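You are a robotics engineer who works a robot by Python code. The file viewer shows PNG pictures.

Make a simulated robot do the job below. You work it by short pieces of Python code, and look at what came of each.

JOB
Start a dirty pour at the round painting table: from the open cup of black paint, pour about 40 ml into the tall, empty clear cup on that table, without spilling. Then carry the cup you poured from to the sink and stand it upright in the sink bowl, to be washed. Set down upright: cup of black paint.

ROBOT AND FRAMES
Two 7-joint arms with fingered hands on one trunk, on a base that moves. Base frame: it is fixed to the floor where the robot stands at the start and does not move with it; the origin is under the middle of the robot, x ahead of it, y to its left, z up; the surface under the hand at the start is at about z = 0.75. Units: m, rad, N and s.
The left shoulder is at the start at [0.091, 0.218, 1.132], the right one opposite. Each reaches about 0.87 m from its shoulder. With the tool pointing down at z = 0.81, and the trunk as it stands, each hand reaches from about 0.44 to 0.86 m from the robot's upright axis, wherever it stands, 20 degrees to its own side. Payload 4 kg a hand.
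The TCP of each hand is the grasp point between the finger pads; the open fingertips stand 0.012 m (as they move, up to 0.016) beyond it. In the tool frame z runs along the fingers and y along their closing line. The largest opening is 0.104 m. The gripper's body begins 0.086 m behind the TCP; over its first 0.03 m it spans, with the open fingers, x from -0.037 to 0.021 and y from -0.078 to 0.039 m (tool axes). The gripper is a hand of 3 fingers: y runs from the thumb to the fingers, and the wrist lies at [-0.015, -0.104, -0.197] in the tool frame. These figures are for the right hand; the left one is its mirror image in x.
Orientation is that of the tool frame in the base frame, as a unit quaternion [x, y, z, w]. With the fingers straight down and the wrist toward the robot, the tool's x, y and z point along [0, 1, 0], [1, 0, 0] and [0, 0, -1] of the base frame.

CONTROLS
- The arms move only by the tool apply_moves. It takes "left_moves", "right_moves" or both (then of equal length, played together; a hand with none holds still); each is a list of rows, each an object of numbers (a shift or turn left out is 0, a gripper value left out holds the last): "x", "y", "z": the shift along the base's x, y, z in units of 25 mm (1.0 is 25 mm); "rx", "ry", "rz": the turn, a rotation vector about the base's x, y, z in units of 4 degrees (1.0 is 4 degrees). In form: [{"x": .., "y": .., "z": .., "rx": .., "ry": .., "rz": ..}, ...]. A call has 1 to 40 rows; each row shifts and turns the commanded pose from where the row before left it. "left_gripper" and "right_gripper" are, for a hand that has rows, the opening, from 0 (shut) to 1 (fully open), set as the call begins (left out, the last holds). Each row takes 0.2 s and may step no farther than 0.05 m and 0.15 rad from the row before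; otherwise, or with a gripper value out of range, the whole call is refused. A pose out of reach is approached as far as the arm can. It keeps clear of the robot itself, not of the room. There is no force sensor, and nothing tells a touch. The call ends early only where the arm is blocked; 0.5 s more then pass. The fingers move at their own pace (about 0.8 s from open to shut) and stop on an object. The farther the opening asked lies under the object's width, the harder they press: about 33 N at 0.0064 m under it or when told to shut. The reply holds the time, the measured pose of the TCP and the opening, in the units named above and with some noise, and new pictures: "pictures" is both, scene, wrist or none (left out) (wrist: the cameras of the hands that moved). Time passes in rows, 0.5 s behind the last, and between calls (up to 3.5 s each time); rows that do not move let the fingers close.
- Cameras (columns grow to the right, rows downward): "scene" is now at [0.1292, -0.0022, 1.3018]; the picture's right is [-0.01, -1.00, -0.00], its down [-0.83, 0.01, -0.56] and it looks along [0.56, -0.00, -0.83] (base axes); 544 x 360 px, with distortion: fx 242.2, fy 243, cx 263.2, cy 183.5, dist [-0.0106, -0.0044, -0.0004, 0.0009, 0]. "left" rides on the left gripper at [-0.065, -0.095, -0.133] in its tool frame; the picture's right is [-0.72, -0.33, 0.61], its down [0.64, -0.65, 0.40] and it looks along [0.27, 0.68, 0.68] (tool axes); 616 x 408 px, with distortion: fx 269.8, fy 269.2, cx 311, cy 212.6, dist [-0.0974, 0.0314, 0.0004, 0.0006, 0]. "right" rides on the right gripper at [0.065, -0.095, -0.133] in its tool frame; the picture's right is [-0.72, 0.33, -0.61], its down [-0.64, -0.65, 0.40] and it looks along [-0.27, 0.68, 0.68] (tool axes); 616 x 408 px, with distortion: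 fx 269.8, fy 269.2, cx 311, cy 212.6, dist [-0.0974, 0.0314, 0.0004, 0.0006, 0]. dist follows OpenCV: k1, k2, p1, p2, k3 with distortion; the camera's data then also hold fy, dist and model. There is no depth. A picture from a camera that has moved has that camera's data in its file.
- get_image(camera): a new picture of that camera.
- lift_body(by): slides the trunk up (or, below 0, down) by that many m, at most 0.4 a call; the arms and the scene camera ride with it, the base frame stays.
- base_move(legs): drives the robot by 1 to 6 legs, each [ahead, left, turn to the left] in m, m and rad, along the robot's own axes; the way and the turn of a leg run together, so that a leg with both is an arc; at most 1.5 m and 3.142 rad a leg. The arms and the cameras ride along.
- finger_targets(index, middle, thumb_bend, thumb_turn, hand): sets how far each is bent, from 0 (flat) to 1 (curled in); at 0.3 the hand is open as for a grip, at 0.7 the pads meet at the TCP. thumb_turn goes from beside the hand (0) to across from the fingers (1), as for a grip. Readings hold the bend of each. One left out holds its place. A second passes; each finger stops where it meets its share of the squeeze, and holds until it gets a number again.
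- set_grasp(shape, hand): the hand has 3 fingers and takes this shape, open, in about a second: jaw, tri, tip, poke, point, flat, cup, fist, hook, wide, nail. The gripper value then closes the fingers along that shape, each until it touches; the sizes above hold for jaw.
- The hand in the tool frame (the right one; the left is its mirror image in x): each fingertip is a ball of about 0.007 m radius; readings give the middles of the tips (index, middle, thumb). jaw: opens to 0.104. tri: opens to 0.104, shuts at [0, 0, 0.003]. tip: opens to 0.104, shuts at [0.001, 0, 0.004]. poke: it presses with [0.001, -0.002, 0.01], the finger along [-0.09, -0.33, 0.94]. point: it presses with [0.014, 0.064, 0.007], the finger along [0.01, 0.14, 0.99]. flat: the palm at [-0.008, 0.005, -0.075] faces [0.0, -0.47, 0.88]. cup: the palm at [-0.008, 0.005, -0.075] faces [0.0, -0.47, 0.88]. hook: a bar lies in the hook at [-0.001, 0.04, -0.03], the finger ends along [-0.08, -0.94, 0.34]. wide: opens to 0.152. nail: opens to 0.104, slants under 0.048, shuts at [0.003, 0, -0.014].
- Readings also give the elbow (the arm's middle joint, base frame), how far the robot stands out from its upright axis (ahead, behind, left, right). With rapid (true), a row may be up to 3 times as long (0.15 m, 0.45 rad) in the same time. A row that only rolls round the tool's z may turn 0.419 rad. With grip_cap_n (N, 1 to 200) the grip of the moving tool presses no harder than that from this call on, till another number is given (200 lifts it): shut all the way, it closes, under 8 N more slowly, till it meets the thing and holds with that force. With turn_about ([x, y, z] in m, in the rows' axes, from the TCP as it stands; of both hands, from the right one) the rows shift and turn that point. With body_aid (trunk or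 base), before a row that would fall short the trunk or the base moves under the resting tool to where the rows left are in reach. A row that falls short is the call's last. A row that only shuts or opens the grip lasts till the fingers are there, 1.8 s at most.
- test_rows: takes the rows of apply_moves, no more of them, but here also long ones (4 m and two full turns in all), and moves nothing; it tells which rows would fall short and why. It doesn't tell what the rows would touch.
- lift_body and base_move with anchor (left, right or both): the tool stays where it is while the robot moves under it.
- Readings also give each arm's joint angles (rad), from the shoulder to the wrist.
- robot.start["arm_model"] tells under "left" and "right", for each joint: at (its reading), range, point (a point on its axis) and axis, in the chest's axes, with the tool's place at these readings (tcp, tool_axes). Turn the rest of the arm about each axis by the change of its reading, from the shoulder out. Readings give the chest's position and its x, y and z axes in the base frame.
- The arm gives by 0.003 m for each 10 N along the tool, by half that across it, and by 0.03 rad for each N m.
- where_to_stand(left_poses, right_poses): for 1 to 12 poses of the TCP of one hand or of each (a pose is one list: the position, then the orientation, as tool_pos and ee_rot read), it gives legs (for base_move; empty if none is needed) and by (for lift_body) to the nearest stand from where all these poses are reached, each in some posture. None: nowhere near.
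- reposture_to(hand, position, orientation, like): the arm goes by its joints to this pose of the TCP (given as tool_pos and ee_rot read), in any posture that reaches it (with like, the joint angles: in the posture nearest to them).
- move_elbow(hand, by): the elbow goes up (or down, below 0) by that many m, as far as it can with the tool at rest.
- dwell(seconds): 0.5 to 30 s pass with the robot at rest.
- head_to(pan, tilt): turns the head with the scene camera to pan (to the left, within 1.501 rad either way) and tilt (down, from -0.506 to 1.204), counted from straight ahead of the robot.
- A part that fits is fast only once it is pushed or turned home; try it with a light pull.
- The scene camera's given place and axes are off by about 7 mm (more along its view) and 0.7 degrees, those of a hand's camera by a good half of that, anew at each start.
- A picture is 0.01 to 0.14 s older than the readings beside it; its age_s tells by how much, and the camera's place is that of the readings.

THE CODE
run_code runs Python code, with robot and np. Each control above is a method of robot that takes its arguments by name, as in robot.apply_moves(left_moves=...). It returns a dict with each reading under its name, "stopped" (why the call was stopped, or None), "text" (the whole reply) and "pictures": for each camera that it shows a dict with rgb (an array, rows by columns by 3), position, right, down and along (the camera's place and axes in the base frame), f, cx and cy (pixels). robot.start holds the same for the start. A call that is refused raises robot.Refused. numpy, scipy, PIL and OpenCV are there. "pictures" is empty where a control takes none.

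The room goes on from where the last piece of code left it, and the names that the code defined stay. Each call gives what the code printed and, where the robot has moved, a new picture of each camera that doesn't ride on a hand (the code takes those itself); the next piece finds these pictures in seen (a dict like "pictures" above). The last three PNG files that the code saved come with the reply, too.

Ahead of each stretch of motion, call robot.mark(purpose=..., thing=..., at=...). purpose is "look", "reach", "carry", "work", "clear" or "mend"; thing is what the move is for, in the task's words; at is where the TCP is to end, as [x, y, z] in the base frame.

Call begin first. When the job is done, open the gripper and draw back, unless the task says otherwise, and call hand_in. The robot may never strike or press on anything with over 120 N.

Request:
begin()

```text
The code runs in /workdir/runs/start0.
t: 0.0
left_tool_pos: [0.6113, 0.0294, 1.1252]
left_ee_rot: [0.707, 0.707, -0.001, -0.001]
left_finger_gap: 0.1035
left_shape: jaw
left_bend: [0.3, 0.3, 0.3, 0.97]
left_fingertips: [[-0.0065, 0.0582, 0.0026], [0.0109, 0.059, 0.0037], [0.0002, -0.0585, 0.0019]]
left_joint angles: [1.679, 0.778, -1.004, 1.609, 1.215, -1.649, 1.129]
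left_elbow: [0.3822, 0.3248, 1.2129]
right_tool_pos: [0.4752, -0.3197, 1.1117]
right_ee_rot: [0.707, 0.707, 0.0, -0.001]
right_finger_gap: 0.1036
right_shape: jaw
right_bend: [0.3, 0.3, 0.3, 0.97]
right_fingertips: [[0.0056, 0.058, 0.0033], [-0.0103, 0.0597, 0.0041], [0.0002, -0.0596, 0.0019]]
right_joint angles: [0.705, 1.581, -0.054, 2.133, -1.625, 1.581, -2.386]
right_elbow: [0.1658, -0.5341, 1.1565]
trunk travel left (down, up): [-0.525, 0.415]
robot x, y, heading: [0.0016, -0.001, -0.002]
stands out: [0.687, 0.306, 0.393, 0.603]
chest position: [0.0041, -0.0011, 1.1096]
chest axes: [[1.0, 0.0, -0.0025], [0.0, 1.0, 0.0013], [0.0025, -0.0013, 1.0]]
head pan, tilt: [-0.007, 0.972]
at 0 s; pictures: scene
```

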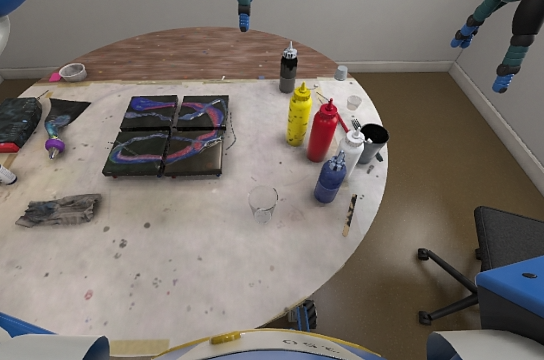

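```python
import numpy as np, cv2, json
from PIL import Image
def save(p,name,scale=2,crop=None):
    im=p['rgb']
    if crop: im=im[crop[1]:crop[3],crop[0]:crop[2]]
    im=cv2.resize(im,None,fx=scale,fy=scale,interpolation=cv2.INTER_CUBIC)
    Image.fromarray(im).save(name)
print(robot.start.keys())
print(robot.start['text'])
print(robot.start['arm_model'])
P={}
for c in ['scene','left','right']:
    r=robot.get_image(camera=c)
    p=r['pictures'][c]
    P[c]=p
    print({k:v for k,v in p.items() if k!='rgb'})
    save(p,c+'0.png',2.5 if c=='scene' else 2)
```

```text
dict_keys(['stopped', 'text', 't', 'left_tool_pos', 'left_ee_rot', 'left_finger_gap', 'left_shape', 'left_bend', 'left_fingertips', 'left_joint angles', 'left_elbow', 'right_tool_pos', 'right_ee_rot', 'right_finger_gap', 'right_shape', 'right_bend', 'right_fingertips', 'right_joint angles', 'right_elbow', 'trunk travel left (down, up)', 'robot x, y, heading', 'stands out', 'chest position', 'chest axes', 'head pan, tilt', 'pictures', 'arm_model'])
t: 0.0
left_tool_pos: [0.6113, 0.0294, 1.1252]
left_ee_rot: [0.707, 0.707, -0.001, -0.001]
left_finger_gap: 0.1035
left_shape: jaw
left_bend: [0.3, 0.3, 0.3, 0.97]
left_fingertips: [[-0.0065, 0.0582, 0.0026], [0.0109, 0.059, 0.0037], [0.0002, -0.0585, 0.0019]]
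left_joint angles: [1.679, 0.778, -1.004, 1.609, 1.215, -1.649, 1.129]
left_elbow: [0.3822, 0.3248, 1.2129]
right_tool_pos: [0.4752, -0.3197, 1.1117]
right_ee_rot: [0.707, 0.707, 0.0, -0.001]
right_finger_gap: 0.1036
right_shape: jaw
right_bend: [0.3, 0.3, 0.3, 0.97]
right_fingertips: [[0.0056, 0.058, 0.0033], [-0.0103, 0.0597, 0.0041], [0.0002, -0.0596, 0.0019]]
right_joint angles: [0.705, 1.581, -0.054, 2.133, -1.625, 1.581, -2.386]
right_elbow: [0.1658, -0.5341, 1.1565]
trunk travel left (down, up): [-0.525, 0.415]
robot x, y, heading: [0.0016, -0.001, -0.002]
stands out: [0.687, 0.306, 0.393, 0.603]
chest position: [0.0041, -0.0011, 1.1096]
chest axes: [[1.0, 0.0, -0.0025], [0.0, 1.0, 0.0013], [0.0025, -0.0013, 1.0]]
head pan, tilt: [-0.007, 0.972]
{'left': {'at': [1.67936, 0.77789, -1.00374, 1.60919, 1.21457, -1.64916, 1.12975], 'range': [[-1.15192, 2.96706], [-0.40143, 2.56563], [-2.56563, 2.56563], [0.03491, 2.51327], [-2.86234, 2.86234], [-2.00713, 2.00713], [-3.00197, 3.00197]], 'point': [[0.0672, 0.1564, 0.0008], [0.0877, 0.2197, 0.0227], [0.1724, 0.2592, 0.0447], [0.3798, 0.3247, 0.1061], [0.4366, 0.2438, 0.1463], [0.5003, 0.0479, 0.2163], [0.5336, 0.0478, 0.1725]], 'axis': [[0.0007, -0.9557, -0.2943], [-0.1106, -0.2926, 0.9498], [-0.8822, -0.4113, -0.2294], [0.3392, -0.2169, -0.9154], [-0.2926, 0.9005, -0.3218], [-0.7197, -0.429, -0.5459], [-0.6048, 0.0011, 0.7964]], 'slides': [False, False, False, False, False, False, False], 'tcp': [0.6055, 0.0324, 0.0195], 'tool_axes': [[-0.0011, 1.0, -0.0023], [1.0, 0.0011, 0.0037], [0.0037, -0.0023, -1.0]]}, 'right': {'at': [0.70564, 1.58144, -0.05463, 2.13244, -1.62455, 1.58197, -2.38499], 'range': [[-1.15192, 2.96706], [-0.40143, 2.56563], [-2.56563, 2.56563], [0.03491, 2.51327], [-2.86234, 2.86234], [-2.00713, 2.00713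], [-3.00197, 3.00197]], 'point': [[0.0672, -0.1536, 0.0012], [0.0806, -0.2221, 0.0061], [0.0984, -0.3162, 0.0135], [0.1636, -0.5298, 0.0482], [0.2395, -0.4812, 0.1052], [0.3641, -0.3317, 0.2026], [0.3974, -0.3318, 0.1588]], 'axis': [[-0.0007, -0.955, 0.2967], [-0.7596, -0.1924, -0.6212], [0.1849, -0.9797, 0.0774], [-0.5811, -0.0455, 0.8126], [0.5724, 0.687, 0.4477], [-0.5465, 0.7266, -0.4163], [0.6049, -0.0013, -0.7963]], 'slides': [False, False, False, False, False, False, False], 'tcp': [0.4693, -0.3169, 0.0058], 'tool_axes': [[0.0001, 1.0, -0.0015], [1.0, -0.0001, 0.0039], [0.0039, -0.0015, -1.0]]}}
{'position': array([ 0.1292, -0.0022,  1.3018]), 'right': array([-0.0077, -1.    , -0.0013]), 'down': array([-0.8279,  0.0071, -0.5609]), 'along': array([ 0.5609, -0.0033, -0.8279]), 'f': 242.2, 'cx': 263.2, 'cy': 183.5, 'fy': 243.0, 'dist': array([-0.0106, -0.0044, -0.0004,  0.0009,  0.    ]), 'model': 'radial', 'age_s': 0.079}
{'position': array([ 0.5175, -0.0358,  1.2575]), 'right': array([-0.3263, -0.7201, -0.6124]), 'down': array([-0.653 ,  0.6401, -0.4047]), 'along': array([ 0.6834,  0.2678, -0.6791]), 'f': 269.8, 'cx': 311.0, 'cy': 212.6, 'fy': 269.2, 'dist': array([-0.0974,  0.0314,  0.0004,  0.0006,  0.    ]), 'model': 'radial', 'age_s': 0.072}
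{'position': array([ 0.3808, -0.2559,  1.2438]), 'right': array([ 0.3272, -0.72  ,  0.6119]), 'down': array([-0.6529, -0.6404, -0.4044]), 'along': array([ 0.6831, -0.2672, -0.6797]), 'f': 269.8, 'cx': 311.0, 'cy': 212.6, 'fy': 269.2, 'dist': array([-0.0974,  0.0314,  0.0004,  0.0006,  0.    ]), 'model': 'radial', 'age_s': 0.084}
at 0 s; pictures: scene0.png, left0.png, right0.png
```

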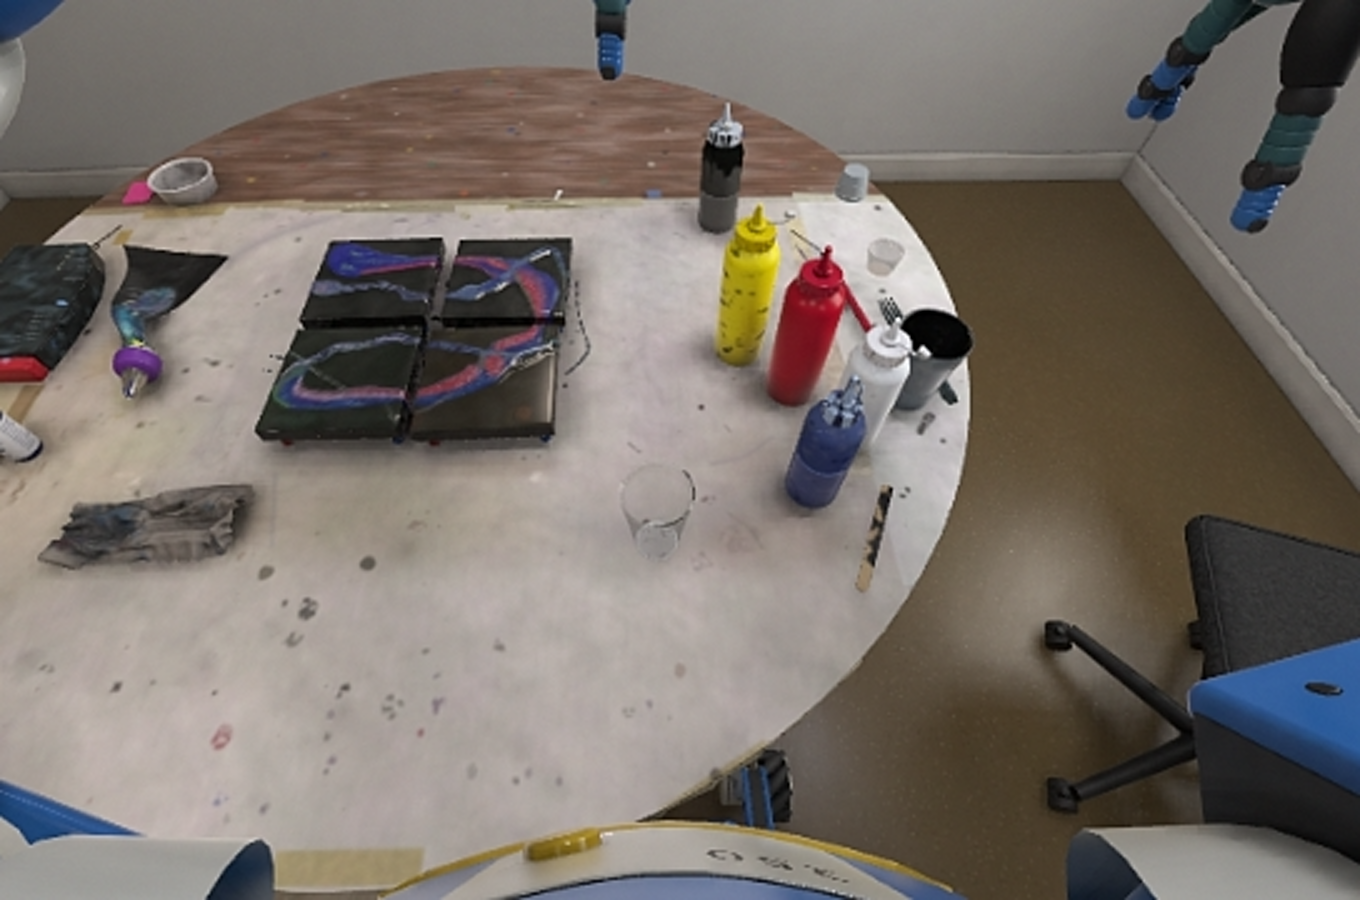

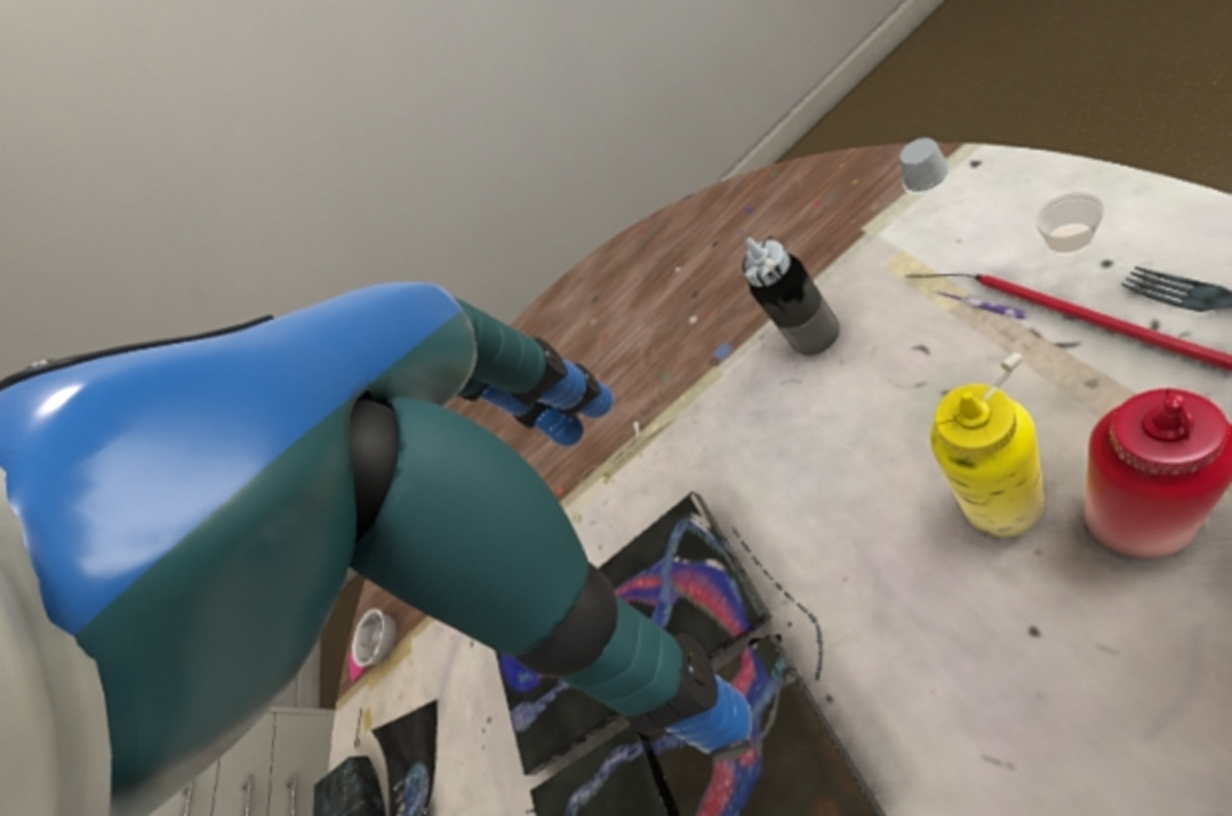

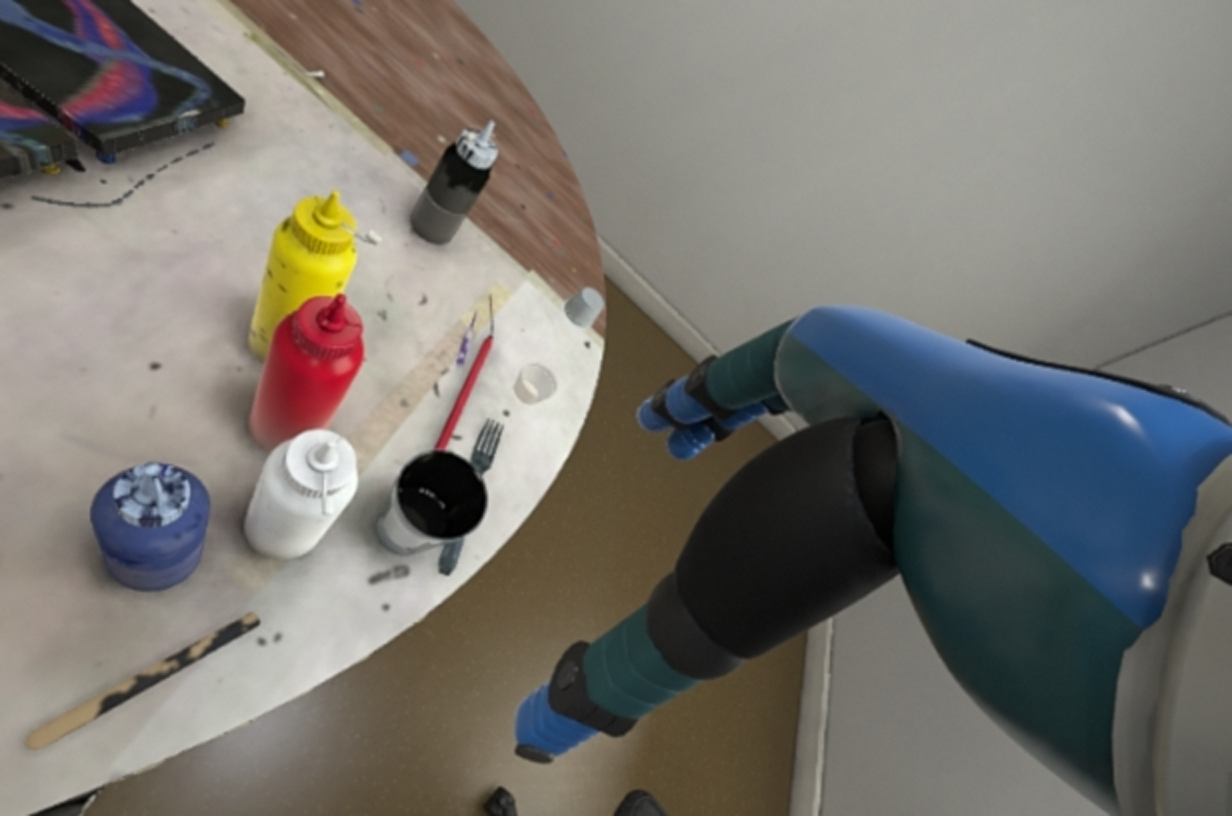

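```python
from scipy.spatial.transform import Rotation as Rot
def K(p): return np.array([[p['f'],0,p['cx']],[0,p.get('fy',p['f']),p['cy']],[0,0,1.]])
def Rc(p): return np.array([p['right'],p['down'],p['along']]).T
def ray(p,u,v):
    n=cv2.undistortPointsIter(np.array([[[u,v]]],float),K(p),np.array(p['dist']),None,None,(3,100,1e-9))[0,0]
    d=Rc(p)@np.array([n[0],n[1],1.]); return d/np.linalg.norm(d)
def onz(p,u,v,z):
    d=ray(p,u,v); o=np.array(p['position']); return o+d*(z-o[2])/d[2]
def proj(p,X):
    X=np.atleast_2d(X).astype(float)
    Xc=(X-np.array(p['position']))@Rc(p)
    uv,_=cv2.projectPoints(Xc,np.zeros(3),np.zeros(3),K(p),np.array(p['dist']))
    return uv[:,0,:]
def tri(*obs):
    A=np.zeros((3,3));b=np.zeros(3)
    for p,u,v in obs:
        d=ray(p,u,v);M=np.eye(3)-np.outer(d,d);A+=M;b+=M@np.array(p['position'])
    X=np.linalg.solve(A,b)
    return X,[np.round(proj(p,X)[0]-[u,v],1) for p,u,v in obs]
def crop(p,name,box,scale=8,pts=None,grid=10,gain=None):
    im=p['rgb'][box[1]:box[3],box[0]:box[2]]
    if gain: im=(255*(im/255.)**gain).astype(np.uint8)
    im=np.ascontiguousarray(cv2.resize(im,None,fx=scale,fy=scale,interpolation=cv2.INTER_CUBIC))
    if grid:
        for x in range((box[0]//grid+1)*grid,box[2],grid):
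            X=int((x-box[0]+.5)*scale); cv2.line(im,(X,0),(X,8),(255,0,0),1); cv2.putText(im,str(x),(X-12,20),0,0.4,(255,0,0),1)
        for y in range((box[1]//grid+1)*grid,box[3],grid):
            Y=int((y-box[1]+.5)*scale); cv2.line(im,(0,Y),(8,Y),(255,0,0),1); cv2.putText(im,str(y),(10,Y+4),0,0.4,(255,0,0),1)
    if pts is not None:
        for u,v in pts: cv2.circle(im,(int((u-box[0]+.5)*scale),int((v-box[1]+.5)*scale)),1,(0,255,0),-1)
    if name: Image.fromarray(im).save(name)
    return im
def avg(cam,n=6):
    ps=[robot.get_image(camera=cam)['pictures'][cam] for i in range(n)]
    p=dict(ps[-1]); p['rgb']=np.mean([q['rgb'].astype(float) for q in ps],0).round().astype(np.uint8)
    for k in ['position','right','down','along']: p[k]=np.mean([q[k] for q in ps],0)
    return p
S0=avg('scene');R0=avg('right');L0=avg('left')
crop(S0,'a.png',(300,90,410,210),9)
crop(S0,'b.png',(225,165,305,245),12)
crop(R0,'c.png',(110,190,270,310),8)
```

```text
at 0 s; pictures: a.png, b.png, c.png
```

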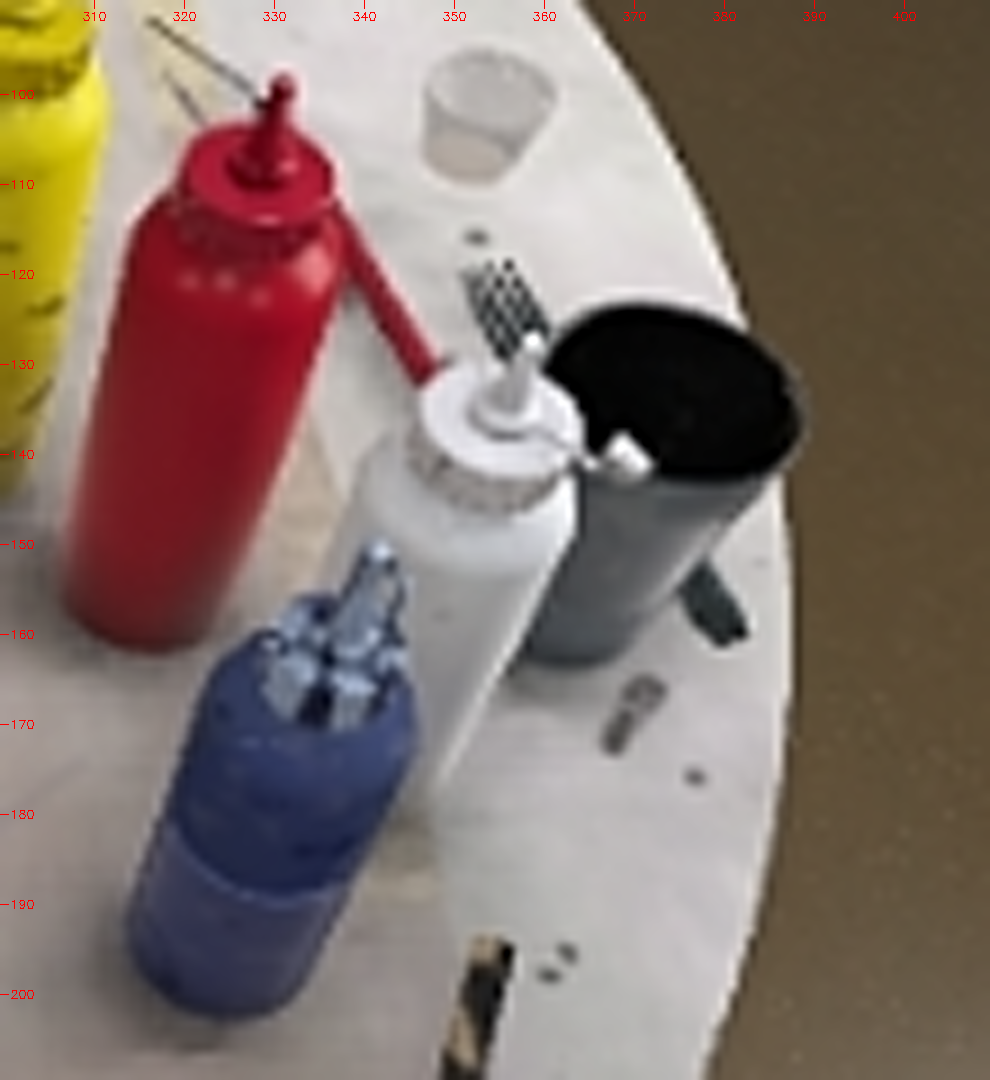

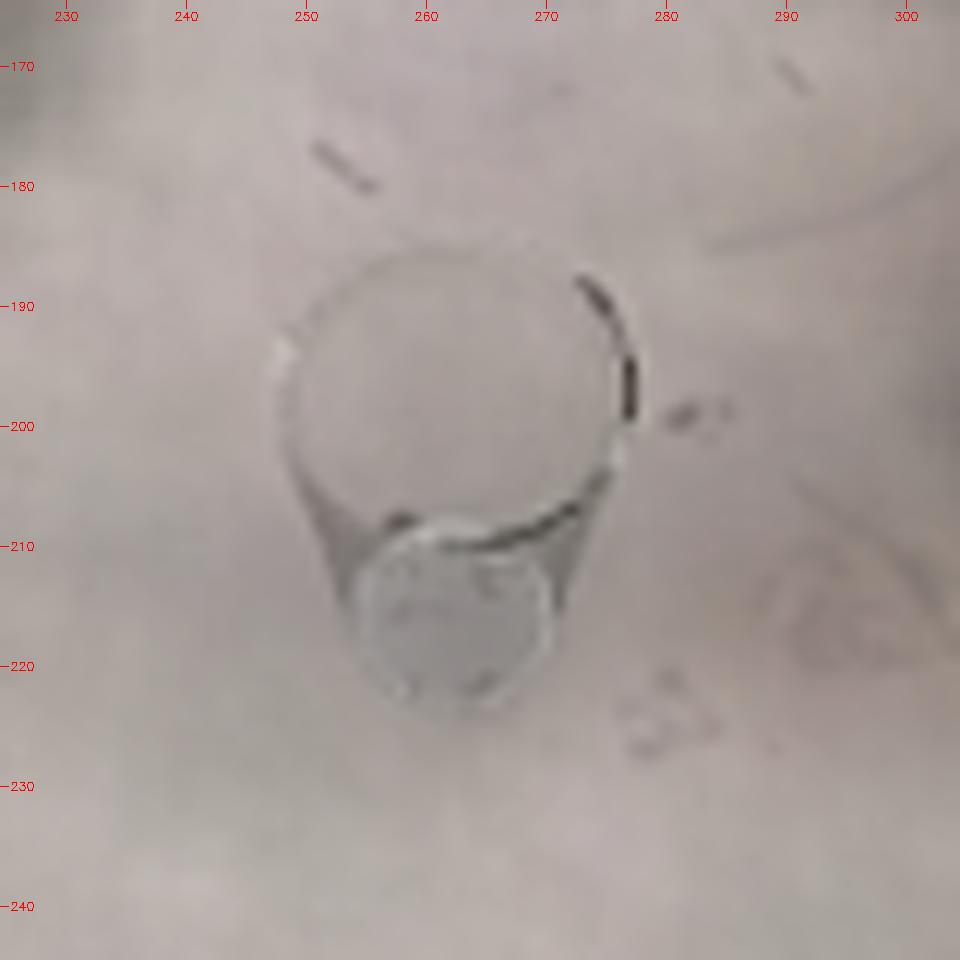

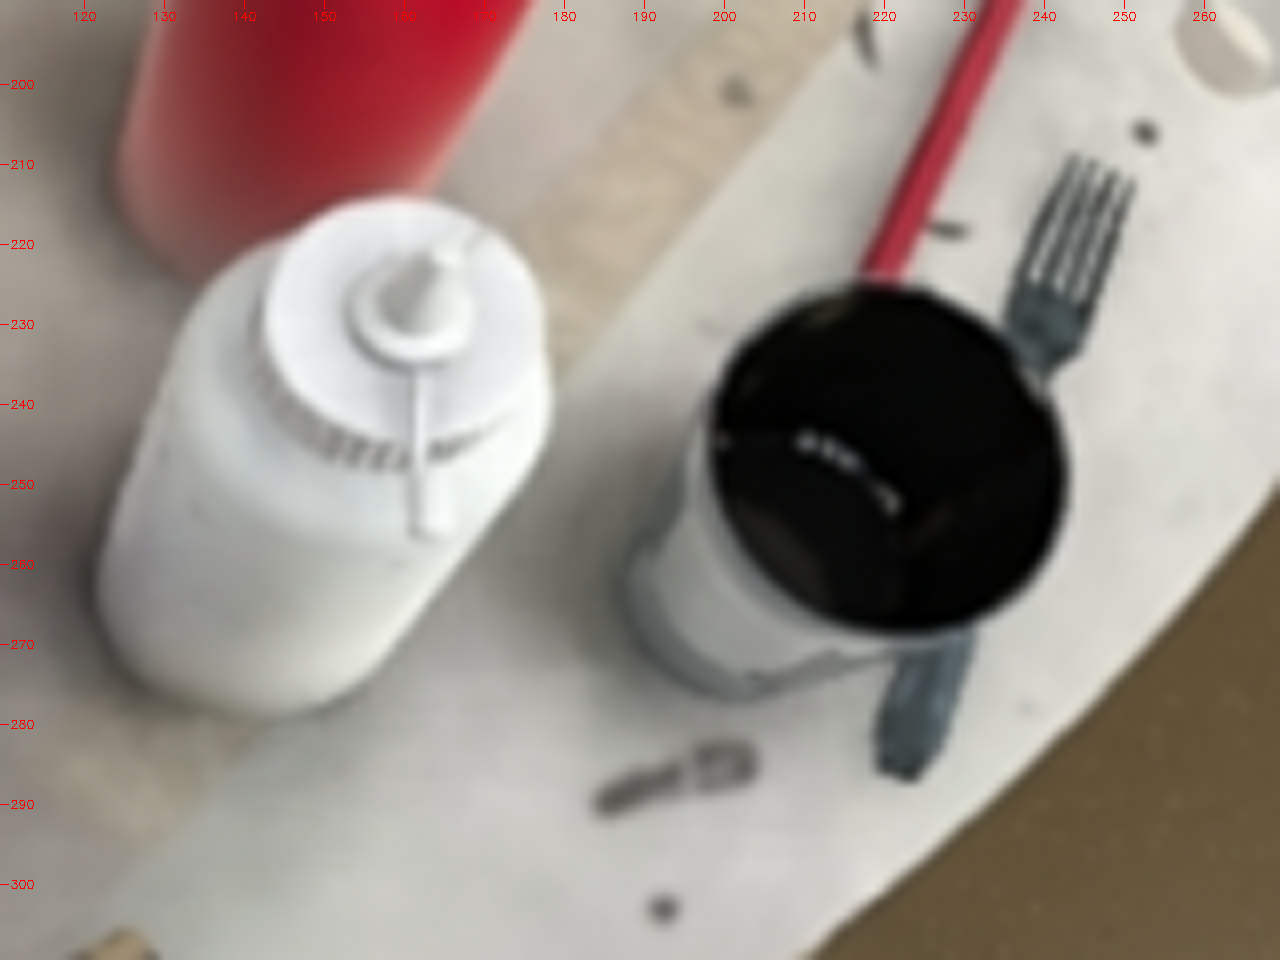

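```python
def dark(p,u,v,r=3):
    g=p['rgb'].astype(float).mean(2); u0=int(round(u));v0=int(round(v))
    w=g[v0-r:v0+r+1,u0-r:u0+r+1]; w=np.clip(np.percentile(w,70)-w-3,0,None)**2
    yy,xx=np.mgrid[-r:r+1,-r:r+1]; return u0+(w*xx).sum()/w.sum(), v0+(w*yy).sum()/w.sum()
d1=[(S0,*dark(S0,352.5,115.7,2)),(R0,*dark(R0,252.5,206)),(L0,*dark(L0,553.3,131.3))]
d2=[(S0,*dark(S0,376.6,175.8)),(R0,*dark(R0,192.4,303))]
d3=[(S0,*dark(S0,280.2,162.7)),(R0,*dark(R0,77.3,182.8)),(L0,*dark(L0,516.8,315.7))]
for d in (d1,d2,d3):
    print([np.round(x[1:],1) for x in d]); print(tri(*d)); 
    if len(d)==3: print(tri(*d[:2]),tri(*d[1:]))
print('white tip',tri((S0,358.7,127.5),(R0,165.5,221.5)))
print('white cap',tri((S0,369.3,140.3),(R0,163.5,254.5)))
print('red tip',tri((S0,331,98.5),(R0,170.3,149.3)))
print('blue tip',tri((S0,341.5,150.5),(R0,73.5,241.5)))
print('yellow tip',tri((S0,303,83),(R0,167.3,97.3)))
print('cup rim centre',tri((S0,374.3,133),(R0,220.6,246.8)))
for u,v in [(262.5,216.5)]: print('clear bottom',onz(S0,u,v,0.75))
for z in [0.82,0.84,0.86]: print('clear top',onz(S0,262.6,197.3,z),np.linalg.norm(onz(S0,248,197.3,z)-onz(S0,277.2,197.3,z)))
crop(R0,'c.png',(180,215,255,290),14,gain=0.45)
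crop(S0,'a.png',(345,110,400,175),14,gain=0.45)
```

```text
[array([352.5, 116. ]), array([252.7, 206.2]), array([552.9, 131.5])]
(array([ 0.77515539, -0.31402864,  0.74810495]), [array([1.3, 0.7]), array([ 1.1, -2.1]), array([-0.5,  2.4])])
(array([ 0.77341234, -0.31228767,  0.74769874]), [array([0.8, 1.1]), array([ 0.1, -2. ])]) (array([ 0.77610734, -0.3173033 ,  0.74422093]), [array([ 1.6, -0.7]), array([0.6, 2.3])])
[array([376.8, 175.9]), array([192.5, 303.2])]
(array([ 0.52287354, -0.32665714,  0.74995043]), [array([1.2, 0.9]), array([-0.3, -2.4])])
[array([280. , 162.4]), array([ 77.1, 182.7]), array([516.5, 315.5])]
(array([ 0.57561764, -0.05626171,  0.74640685]), [array([0.7, 1.1]), array([ 1.2, -2.6]), array([0.5, 0.8])])
(array([ 0.57356081, -0.05647634,  0.74878391]), [array([0.8, 1.1]), array([ 0.2, -2.5])]) (array([ 0.57622963, -0.05596342,  0.73731323]), [array([ 1.4, -0.2]), array([0.3, 1.3])])
white tip (array([ 0.53199069, -0.21979356,  0.92307463]), [array([0.8, 0.9]), array([ 0.1, -2.3])])
white cap (array([ 0.50442555, -0.2422796 ,  0.9101413 ]), [array([1.3, 1.2]), array([-0.1, -3.2])])
red tip (array([ 0.60131004, -0.16364583,  0.94679051]), [array([0.7, 1.3]), array([ 0.4, -2.6])])
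blue tip (array([ 0.45895362, -0.1691629 ,  0.92555106]), [array([2. , 2.1]), array([ 0.1, -6.2])])
yellow tip (array([ 0.66567973, -0.10475759,  0.94524786]), [array([0.3, 0.9]), array([ 0.4, -1.6])])
cup rim centre (array([ 0.58775446, -0.29771119,  0.85113904]), [array([1. , 0.9]), array([-0.1, -2.2])])
clear bottom [ 0.40290437 -0.00185074  0.75      ]
clear top [ 0.41718458 -0.00243331  0.82      ] 0.06757296352526086
clear top [ 0.40523005 -0.00242363  0.84      ] 0.06476794220831353
clear top [ 0.39327553 -0.00241394  0.86      ] 0.06196292089136621
at 0 s; pictures: c.png, a.png
```

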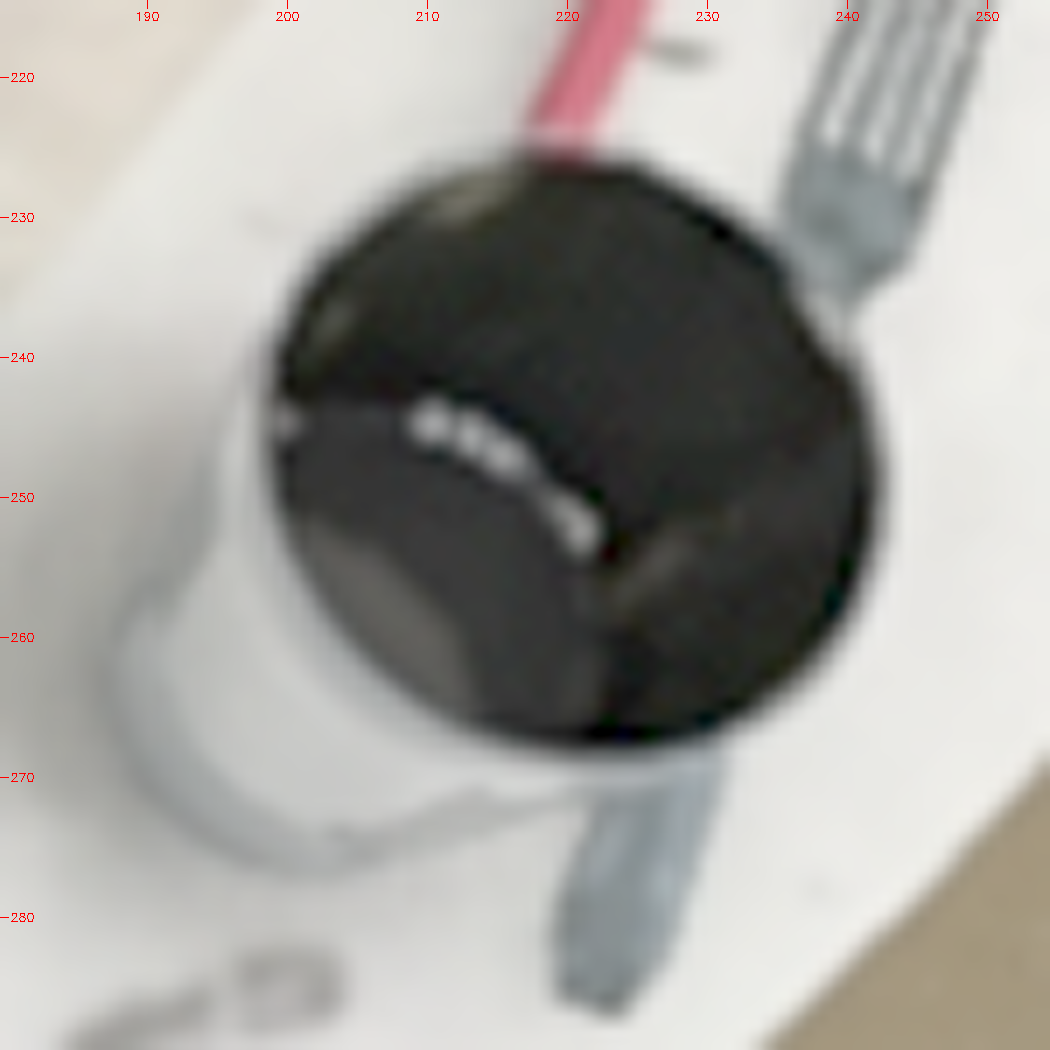

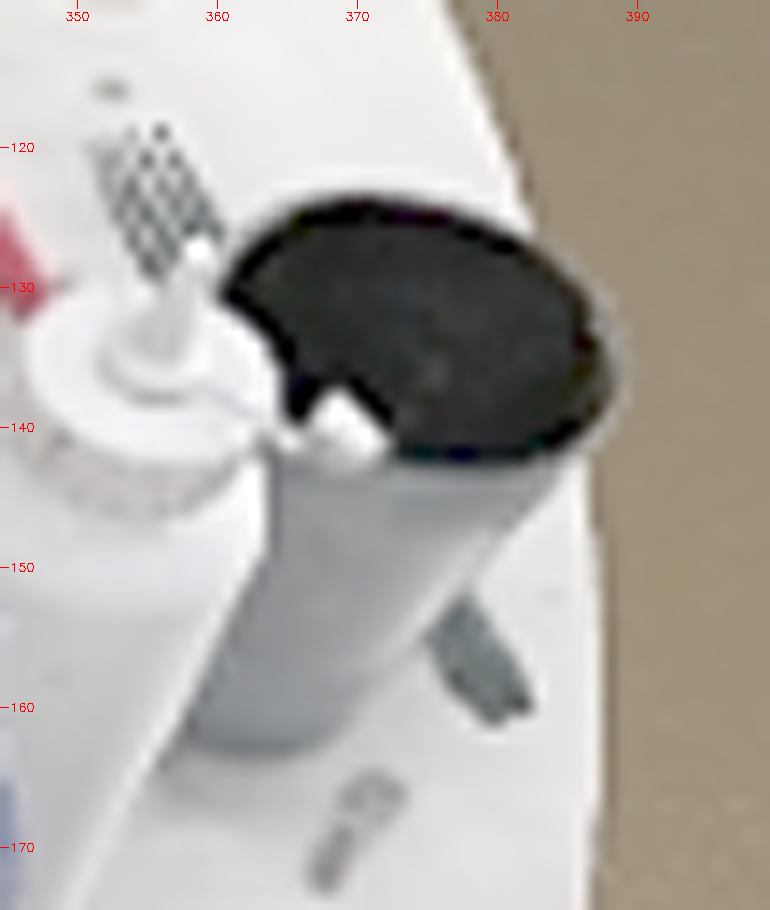

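```python
robot.mark(purpose="look",thing="sink",at=[0.4752,-0.3197,1.1117])
r=robot.head_to(pan=1.2,tilt=0.3)
print(r['text'])
S1=avg('scene'); save(S1,'a.png',2.5)
```

```text
t: 1.8
left_tool_pos: [0.6112, 0.0295, 1.1254]
left_ee_rot: [0.707, 0.707, -0.001, -0.001]
left_finger_gap: 0.1035
left_shape: jaw
left_bend: [0.3, 0.3, 0.3, 0.97]
left_fingertips: [[-0.0065, 0.0582, 0.0026], [0.0109, 0.059, 0.0037], [0.0002, -0.0585, 0.0019]]
left_joint angles: [1.681, 0.777, -1.004, 1.607, 1.215, -1.651, 1.129]
left_elbow: [0.3822, 0.3248, 1.2129]
right_tool_pos: [0.4751, -0.3195, 1.1115]
right_ee_rot: [0.707, 0.707, 0.0, -0.001]
right_finger_gap: 0.1036
right_shape: jaw
right_bend: [0.3, 0.3, 0.3, 0.97]
right_fingertips: [[0.0056, 0.058, 0.0033], [-0.0103, 0.0597, 0.0041], [0.0002, -0.0596, 0.0019]]
right_joint angles: [0.707, 1.581, -0.056, 2.133, -1.623, 1.583, -2.384]
right_elbow: [0.1659, -0.5316, 1.1554]
trunk travel left (down, up): [-0.525, 0.415]
robot x, y, heading: [0.0016, -0.001, -0.002]
stands out: [0.687, 0.306, 0.393, 0.603]
chest position: [0.004, -0.0011, 1.1096]
chest axes: [[1.0, 0.0, -0.0025], [0.0, 1.0, 0.0012], [0.0025, -0.0012, 1.0]]
head pan, tilt: [1.201, 0.3]
at 2 s; pictures: scene, a.png
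```

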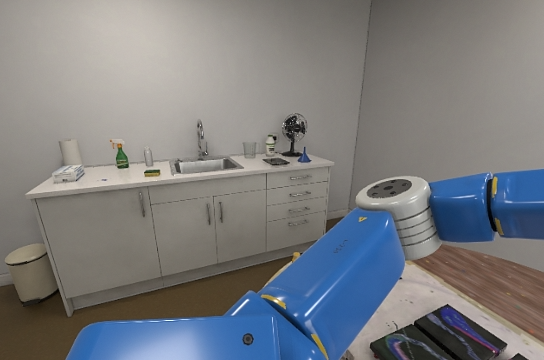

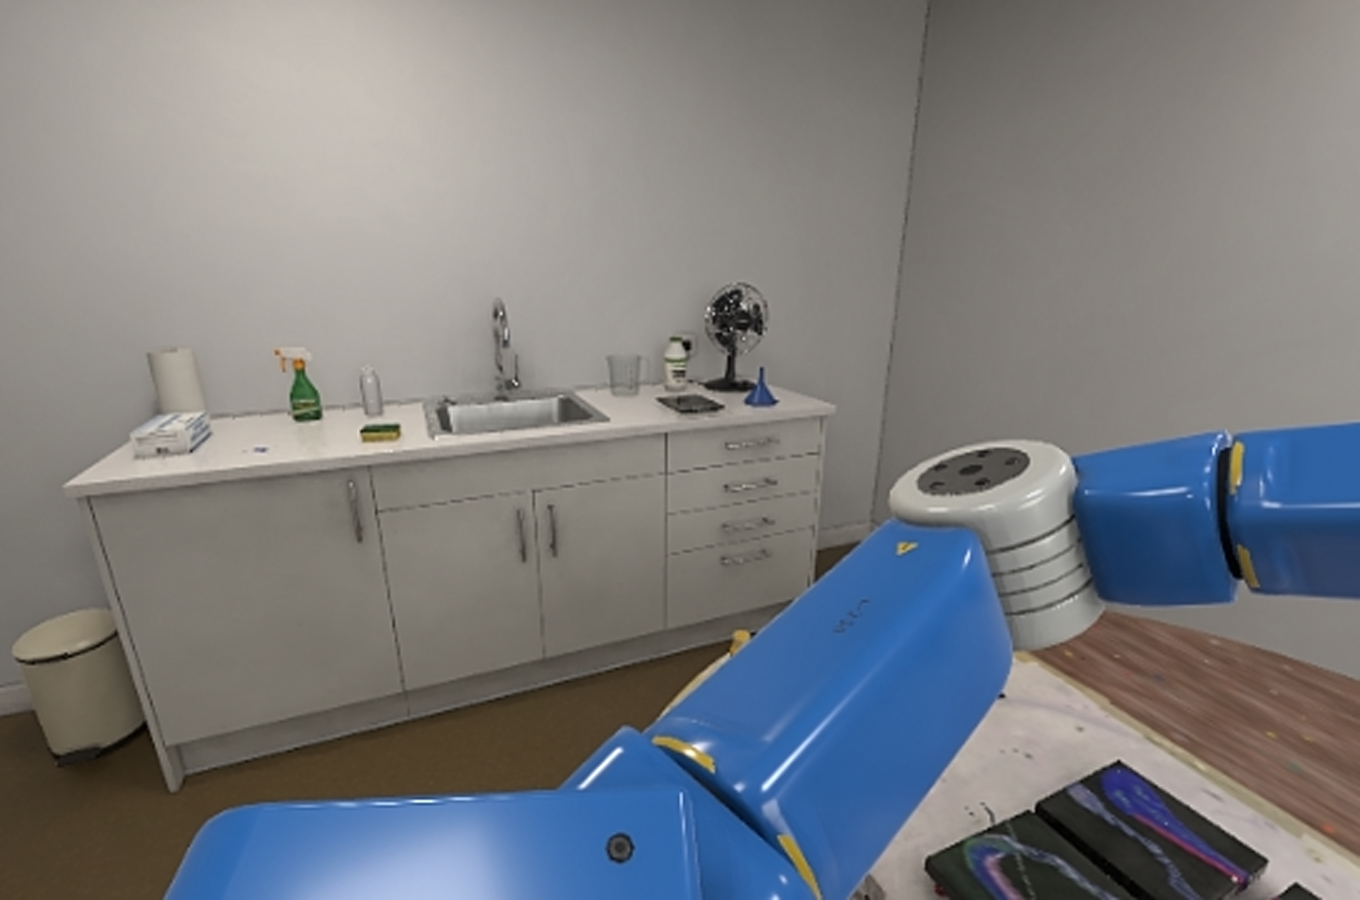

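```python
print({k:v for k,v in S1.items() if k!='rgb'})
f=lambda x,y:(x/2.5-.3,y/2.5-.3)
print('foot',onz(S1,*f(173,792),0), 'kick',onz(S1,*f(408,720),0),onz(S1,*f(700,647),0),'bin',onz(S1,*f(90,755),0))
for z in [0.85,0.88,0.9,0.92]:
    print(z,[np.round(onz(S1,*f(*q),z),3).tolist() for q in [(64,487),(835,407),(431,438),(610,420),(424,402),(573,390)]])
crop(S1,'a.png',(150,110,270,190),10)
# table edge
E=[(660,817),(760,742),(860,660),(930,560),(965,450),(968,380),(945,300),(880,195),(800,130),(650,78),(500,67),(300,97),(160,165),(60,235)]
E3=np.array([onz(S0,*f(*q),0.75) for q in E]);print(E3.round(3))
A=np.c_[2*E3[:,:2],np.ones(len(E3))];s=np.linalg.lstsq(A,(E3[:,:2]**2).sum(1),rcond=None)[0];print(s[:2],np.sqrt(s[2]+s[:2]@s[:2]))
print('chair',[onz(S0,*f(*q),z).round(2) for q,z in [((1057,635),0.04),((1060,795),0.04),((1195,520),0.48),((1205,670),0.48),((1360,550),0.48)]])
print('wheel',onz(S0,*f(775,780),0.15))
print('wall corner',onz(S0,*f(1125,182),0),onz(S0,*f(1360,500),0),onz(S0,*f(10,198),0))
```

```text
{'position': array([0.0899, 0.0927, 1.364 ]), 'right': array([ 0.9326, -0.3608, -0.0027]), 'down': array([-0.1089, -0.2742, -0.9555]), 'along': array([ 0.344 ,  0.8914, -0.295 ]), 'f': 242.2, 'cx': 263.2, 'cy': 183.5, 'fy': 243.0, 'dist': array([-0.0106, -0.0044, -0.0004,  0.0009,  0.    ]), 'model': 'radial', 'age_s': 0.086}
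foot [-0.70076245  1.80131905  0.        ] kick [-0.08709174  1.87690583  0.        ] [0.95351762 1.89924813 0.        ] bin [-0.98634664  2.0505762   0.        ]
0.85 [[-0.816, 1.985, 0.85], [1.596, 2.046, 0.85], [0.082, 2.142, 0.85], [0.7, 2.166, 0.85], [0.069, 2.766, 0.85], [0.712, 2.795, 0.85]]
0.88 [[-0.764, 1.874, 0.88], [1.508, 1.932, 0.88], [0.083, 2.022, 0.88], [0.664, 2.045, 0.88], [0.07, 2.61, 0.88], [0.676, 2.637, 0.88]]
0.9 [[-0.728, 1.801, 0.9], [1.45, 1.856, 0.9], [0.083, 1.943, 0.9], [0.64, 1.964, 0.9], [0.071, 2.506, 0.9], [0.652, 2.532, 0.9]]
0.92 [[-0.693, 1.727, 0.92], [1.391, 1.78, 0.92], [0.083, 1.863, 0.92], [0.617, 1.883, 0.92], [0.072, 2.402, 0.92], [0.627, 2.427, 0.92]]
[[ 0.163 -0.003  0.75 ]
 [ 0.217 -0.087  0.75 ]
 [ 0.284 -0.184  0.75 ]
 [ 0.381 -0.272  0.75 ]
 [ 0.513 -0.345  0.75 ]
 [ 0.616 -0.379  0.75 ]
 [ 0.757 -0.39   0.75 ]
 [ 0.999 -0.355  0.75 ]
 [ 1.194 -0.256  0.75 ]
 [ 1.39   0.006  0.75 ]
 [ 1.441  0.303  0.75 ]
 [ 1.33   0.666  0.75 ]
 [ 1.105  0.829  0.75 ]
 [ 0.919  0.898  0.75 ]]
[0.77853401 0.26275144] 0.6628515421374409
chair [array([ 0.53, -0.84,  0.04]), array([ 0.23, -0.74,  0.04]), array([ 0.57, -0.83,  0.48]), array([ 0.34, -0.73,  0.48]), array([ 0.51, -1.07,  0.48])]
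wheel [ 0.25287675 -0.19871394  0.15      ]
wall corner [ 2.26691115 -1.7905038   0.        ] [ 0.87148959 -1.7795416   0.        ] [2.22987796 2.45708344 0.        ]
at 2 s; pictures: a.png
```

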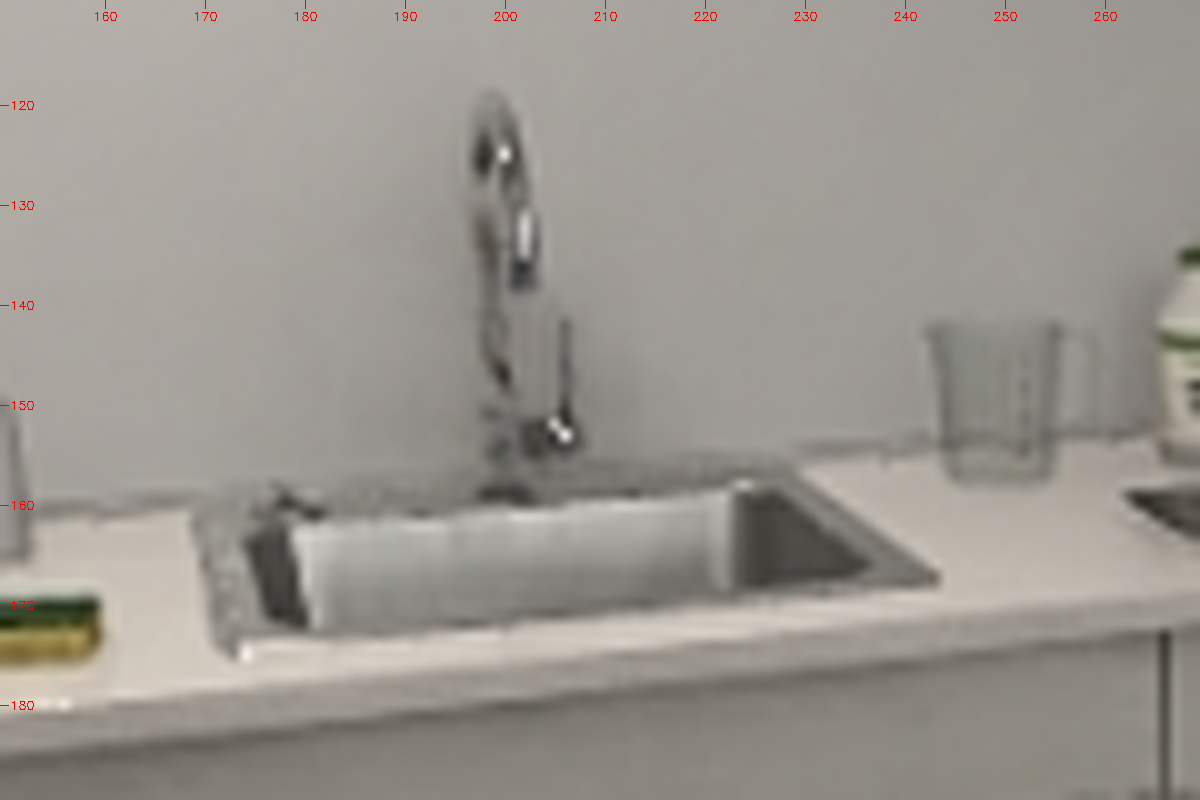

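```python
from scipy.optimize import least_squares
from scipy.ndimage import map_coordinates
def circ(c,r,z,n=90):
    a=np.linspace(0,2*np.pi,n,endpoint=False); return np.c_[c[0]+r*np.cos(a),c[1]+r*np.sin(a),np.full(n,z)]
def fitcirc(p,pts,z):
    Q=np.array([onz(p,u,v,z) for u,v in pts])[:,:2]
    A=np.c_[2*Q,np.ones(len(Q))];s=np.linalg.lstsq(A,(Q**2).sum(1),rcond=None)[0];r=np.sqrt(s[2]+s[:2]@s[:2])
    return s[:2].round(4),round(r,4),round(np.std(np.linalg.norm(Q-s[:2],axis=1)),4)
g=lambda box,s:(lambda x,y:(box[0]+x/s-.5,box[1]+y/s-.5))
h=g((180,215),14)
rimR=[h(*q) for q in [(600,152),(720,200),(850,335),(888,490),(850,640),(740,735),(600,760),(450,720),(330,610),(270,470),(275,360),(330,260),(440,180)]]
botR=[h(*q) for q in [(125,600),(107,680),(135,770),(200,840),(310,880)]]
liqR=[h(*q) for q in [(290,405),(380,402),(440,415),(510,450),(575,510),(603,580),(608,660),(600,720)]]
for z in [0.845,0.85,0.855]: print('rim',z,fitcirc(R0,rimR,z))
print('bot',fitcirc(R0,botR,0.75))
for z in [0.78,0.79,0.80,0.81]: print('liq',z,fitcirc(R0,liqR,z))
h=g((345,110),14)
rimS=[h(*q) for q in [(225,285),(280,220),(360,195),(460,205),(550,255),(610,330),(615,400),(570,452),(470,467),(400,462)]]
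botS=[h(*q) for q in [(190,735),(230,755),(290,755),(335,730)]]
for z in [0.845,0.85,0.855]: print('rimS',z,fitcirc(S0,rimS,z))
print(fitcirc(S0,botS,0.75))
# hand joints
R_=lambda q:Rot.from_quat(q).as_matrix()
Rs=R_(robot.start['right_ee_rot']);ps=np.array(robot.start['right_tool_pos'])
for n,a,b in [('thumb tip',(1250,217),(540,732)),('t1',(1272,175),(590,690)),('t2',(1303,100),(700,620))]:
    X,e=tri((S0,a[0]/2.5-.3,a[1]/2.5-.3),(R0,b[0]/2-.25,b[1]/2-.25));print(n,(Rs.T@(X-ps)).round(3),e)
def ori(psi,phi):
    psi,phi=np.radians([psi,phi])
    z=np.array([np.cos(psi)*np.cos(phi),np.sin(psi)*np.cos(phi),-np.sin(phi)]);y=np.array([np.sin(psi),-np.cos(psi),0])
    return np.c_[np.cross(y,z),y,z]
def rows_of(p0,R0_,poses):
    rows=[]
    for p,R in poses:
        d=(np.array(p)-p0)/0.025; w=np.degrees(Rot.from_matrix(R@R0_.T).as_rotvec())/4
        rows.append(dict(x=float(d[0]),y=float(d[1]),z=float(d[2]),rx=float(w[0]),ry=float(w[1]),rz=float(w[2])));p0=np.array(p);R0_=R
    return rows
seq=[((0.588,-0.369,0.881),ori(90,45)),((0.588,-0.298,0.81),ori(90,45)),((0.58,-0.31,1.04),ori(90,45)),((0.42,-0.10,1.03),ori(90,50)),((0.403,-0.06,0.93),ori(90,80)),((0.403,-0.05,0.89),ori(90,105)),((0.403,-0.045,0.895),ori(90,125))]
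print(robot.test_rows(right_moves=rows_of(ps,Rs,seq))['text'])
```

```text
rim 0.845 (array([ 0.5897, -0.3021]), np.float64(0.0366), np.float64(0.0004))
rim 0.85 (array([ 0.5871, -0.3015]), np.float64(0.0362), np.float64(0.0004))
rim 0.855 (array([ 0.5845, -0.3009]), np.float64(0.0357), np.float64(0.0004))
bot (array([ 0.5887, -0.3015]), np.float64(0.027), np.float64(0.0002))
liq 0.78 (array([ 0.5859, -0.3011]), np.float64(0.0305), np.float64(0.0004))
liq 0.79 (array([ 0.5815, -0.3002]), np.float64(0.0299), np.float64(0.0004))
liq 0.8 (array([ 0.5771, -0.2992]), np.float64(0.0292), np.float64(0.0004))
liq 0.81 (array([ 0.5726, -0.2982]), np.float64(0.0286), np.float64(0.0004))
rimS 0.845 (array([ 0.5977, -0.301 ]), np.float64(0.0365), np.float64(0.0006))
rimS 0.85 (array([ 0.5925, -0.2977]), np.float64(0.0361), np.float64(0.0006))
rimS 0.855 (array([ 0.5874, -0.2945]), np.float64(0.0357), np.float64(0.0006))
(array([ 0.5904, -0.2974]), np.float64(0.0205), np.float64(0.0003))
thumb tip [-0.006 -0.06   0.004] [array([1.5, 0.3]), array([-1.3, -3.3])]
t1 [-0.005 -0.052 -0.016] [array([0.2, 0. ]), array([-0.2, -0.5])]
t2 [-0.006 -0.037 -0.046] [array([1. , 0.2]), array([-1. , -2.2])]
right hand would fall short: row 4, 5, 6 (row 4: joint 4 at its end (1 is at the shoulder); short by 0.019 m and 0.0 rad; another posture of the arm reaches the last pose; with body_aid the robot looks for a place from which the rows are in reach)
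right fingertips at the last pose, as now bent (base frame): [[0.459, -0.041, 0.89], [0.46, -0.055, 0.899], [0.342, -0.045, 0.894]]
at 2 s; pictures: scene
```

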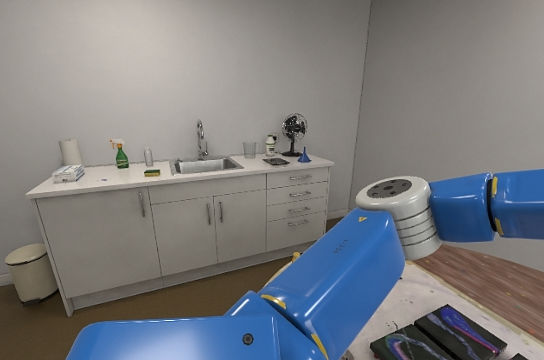

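```python
robot.mark(purpose="look",thing="cup of black paint",at=[0.4752,-0.3197,1.1117])
r=robot.head_to(pan=-0.35,tilt=0.8)
S2=avg('scene'); save(S2,'a.png',2.5)
R1=avg('right')
print({k:v for k,v in S2.items() if k!='rgb'})
crop(R1,'c.png',(240,140,480,400),4,grid=20,gain=0.7)
```

```text
{'position': array([ 0.1344, -0.0312,  1.3158]), 'right': array([-3.421e-01, -9.397e-01, -4.000e-04]), 'down': array([-0.6757,  0.2462, -0.6949]), 'along': array([ 0.653 , -0.2375, -0.7191]), 'f': 242.2, 'cx': 263.2, 'cy': 183.5, 'fy': 243.0, 'dist': array([-0.0106, -0.0044, -0.0004,  0.0009,  0.    ]), 'model': 'radial', 'age_s': 0.079}
at 4 s; pictures: scene, a.png, c.png
```

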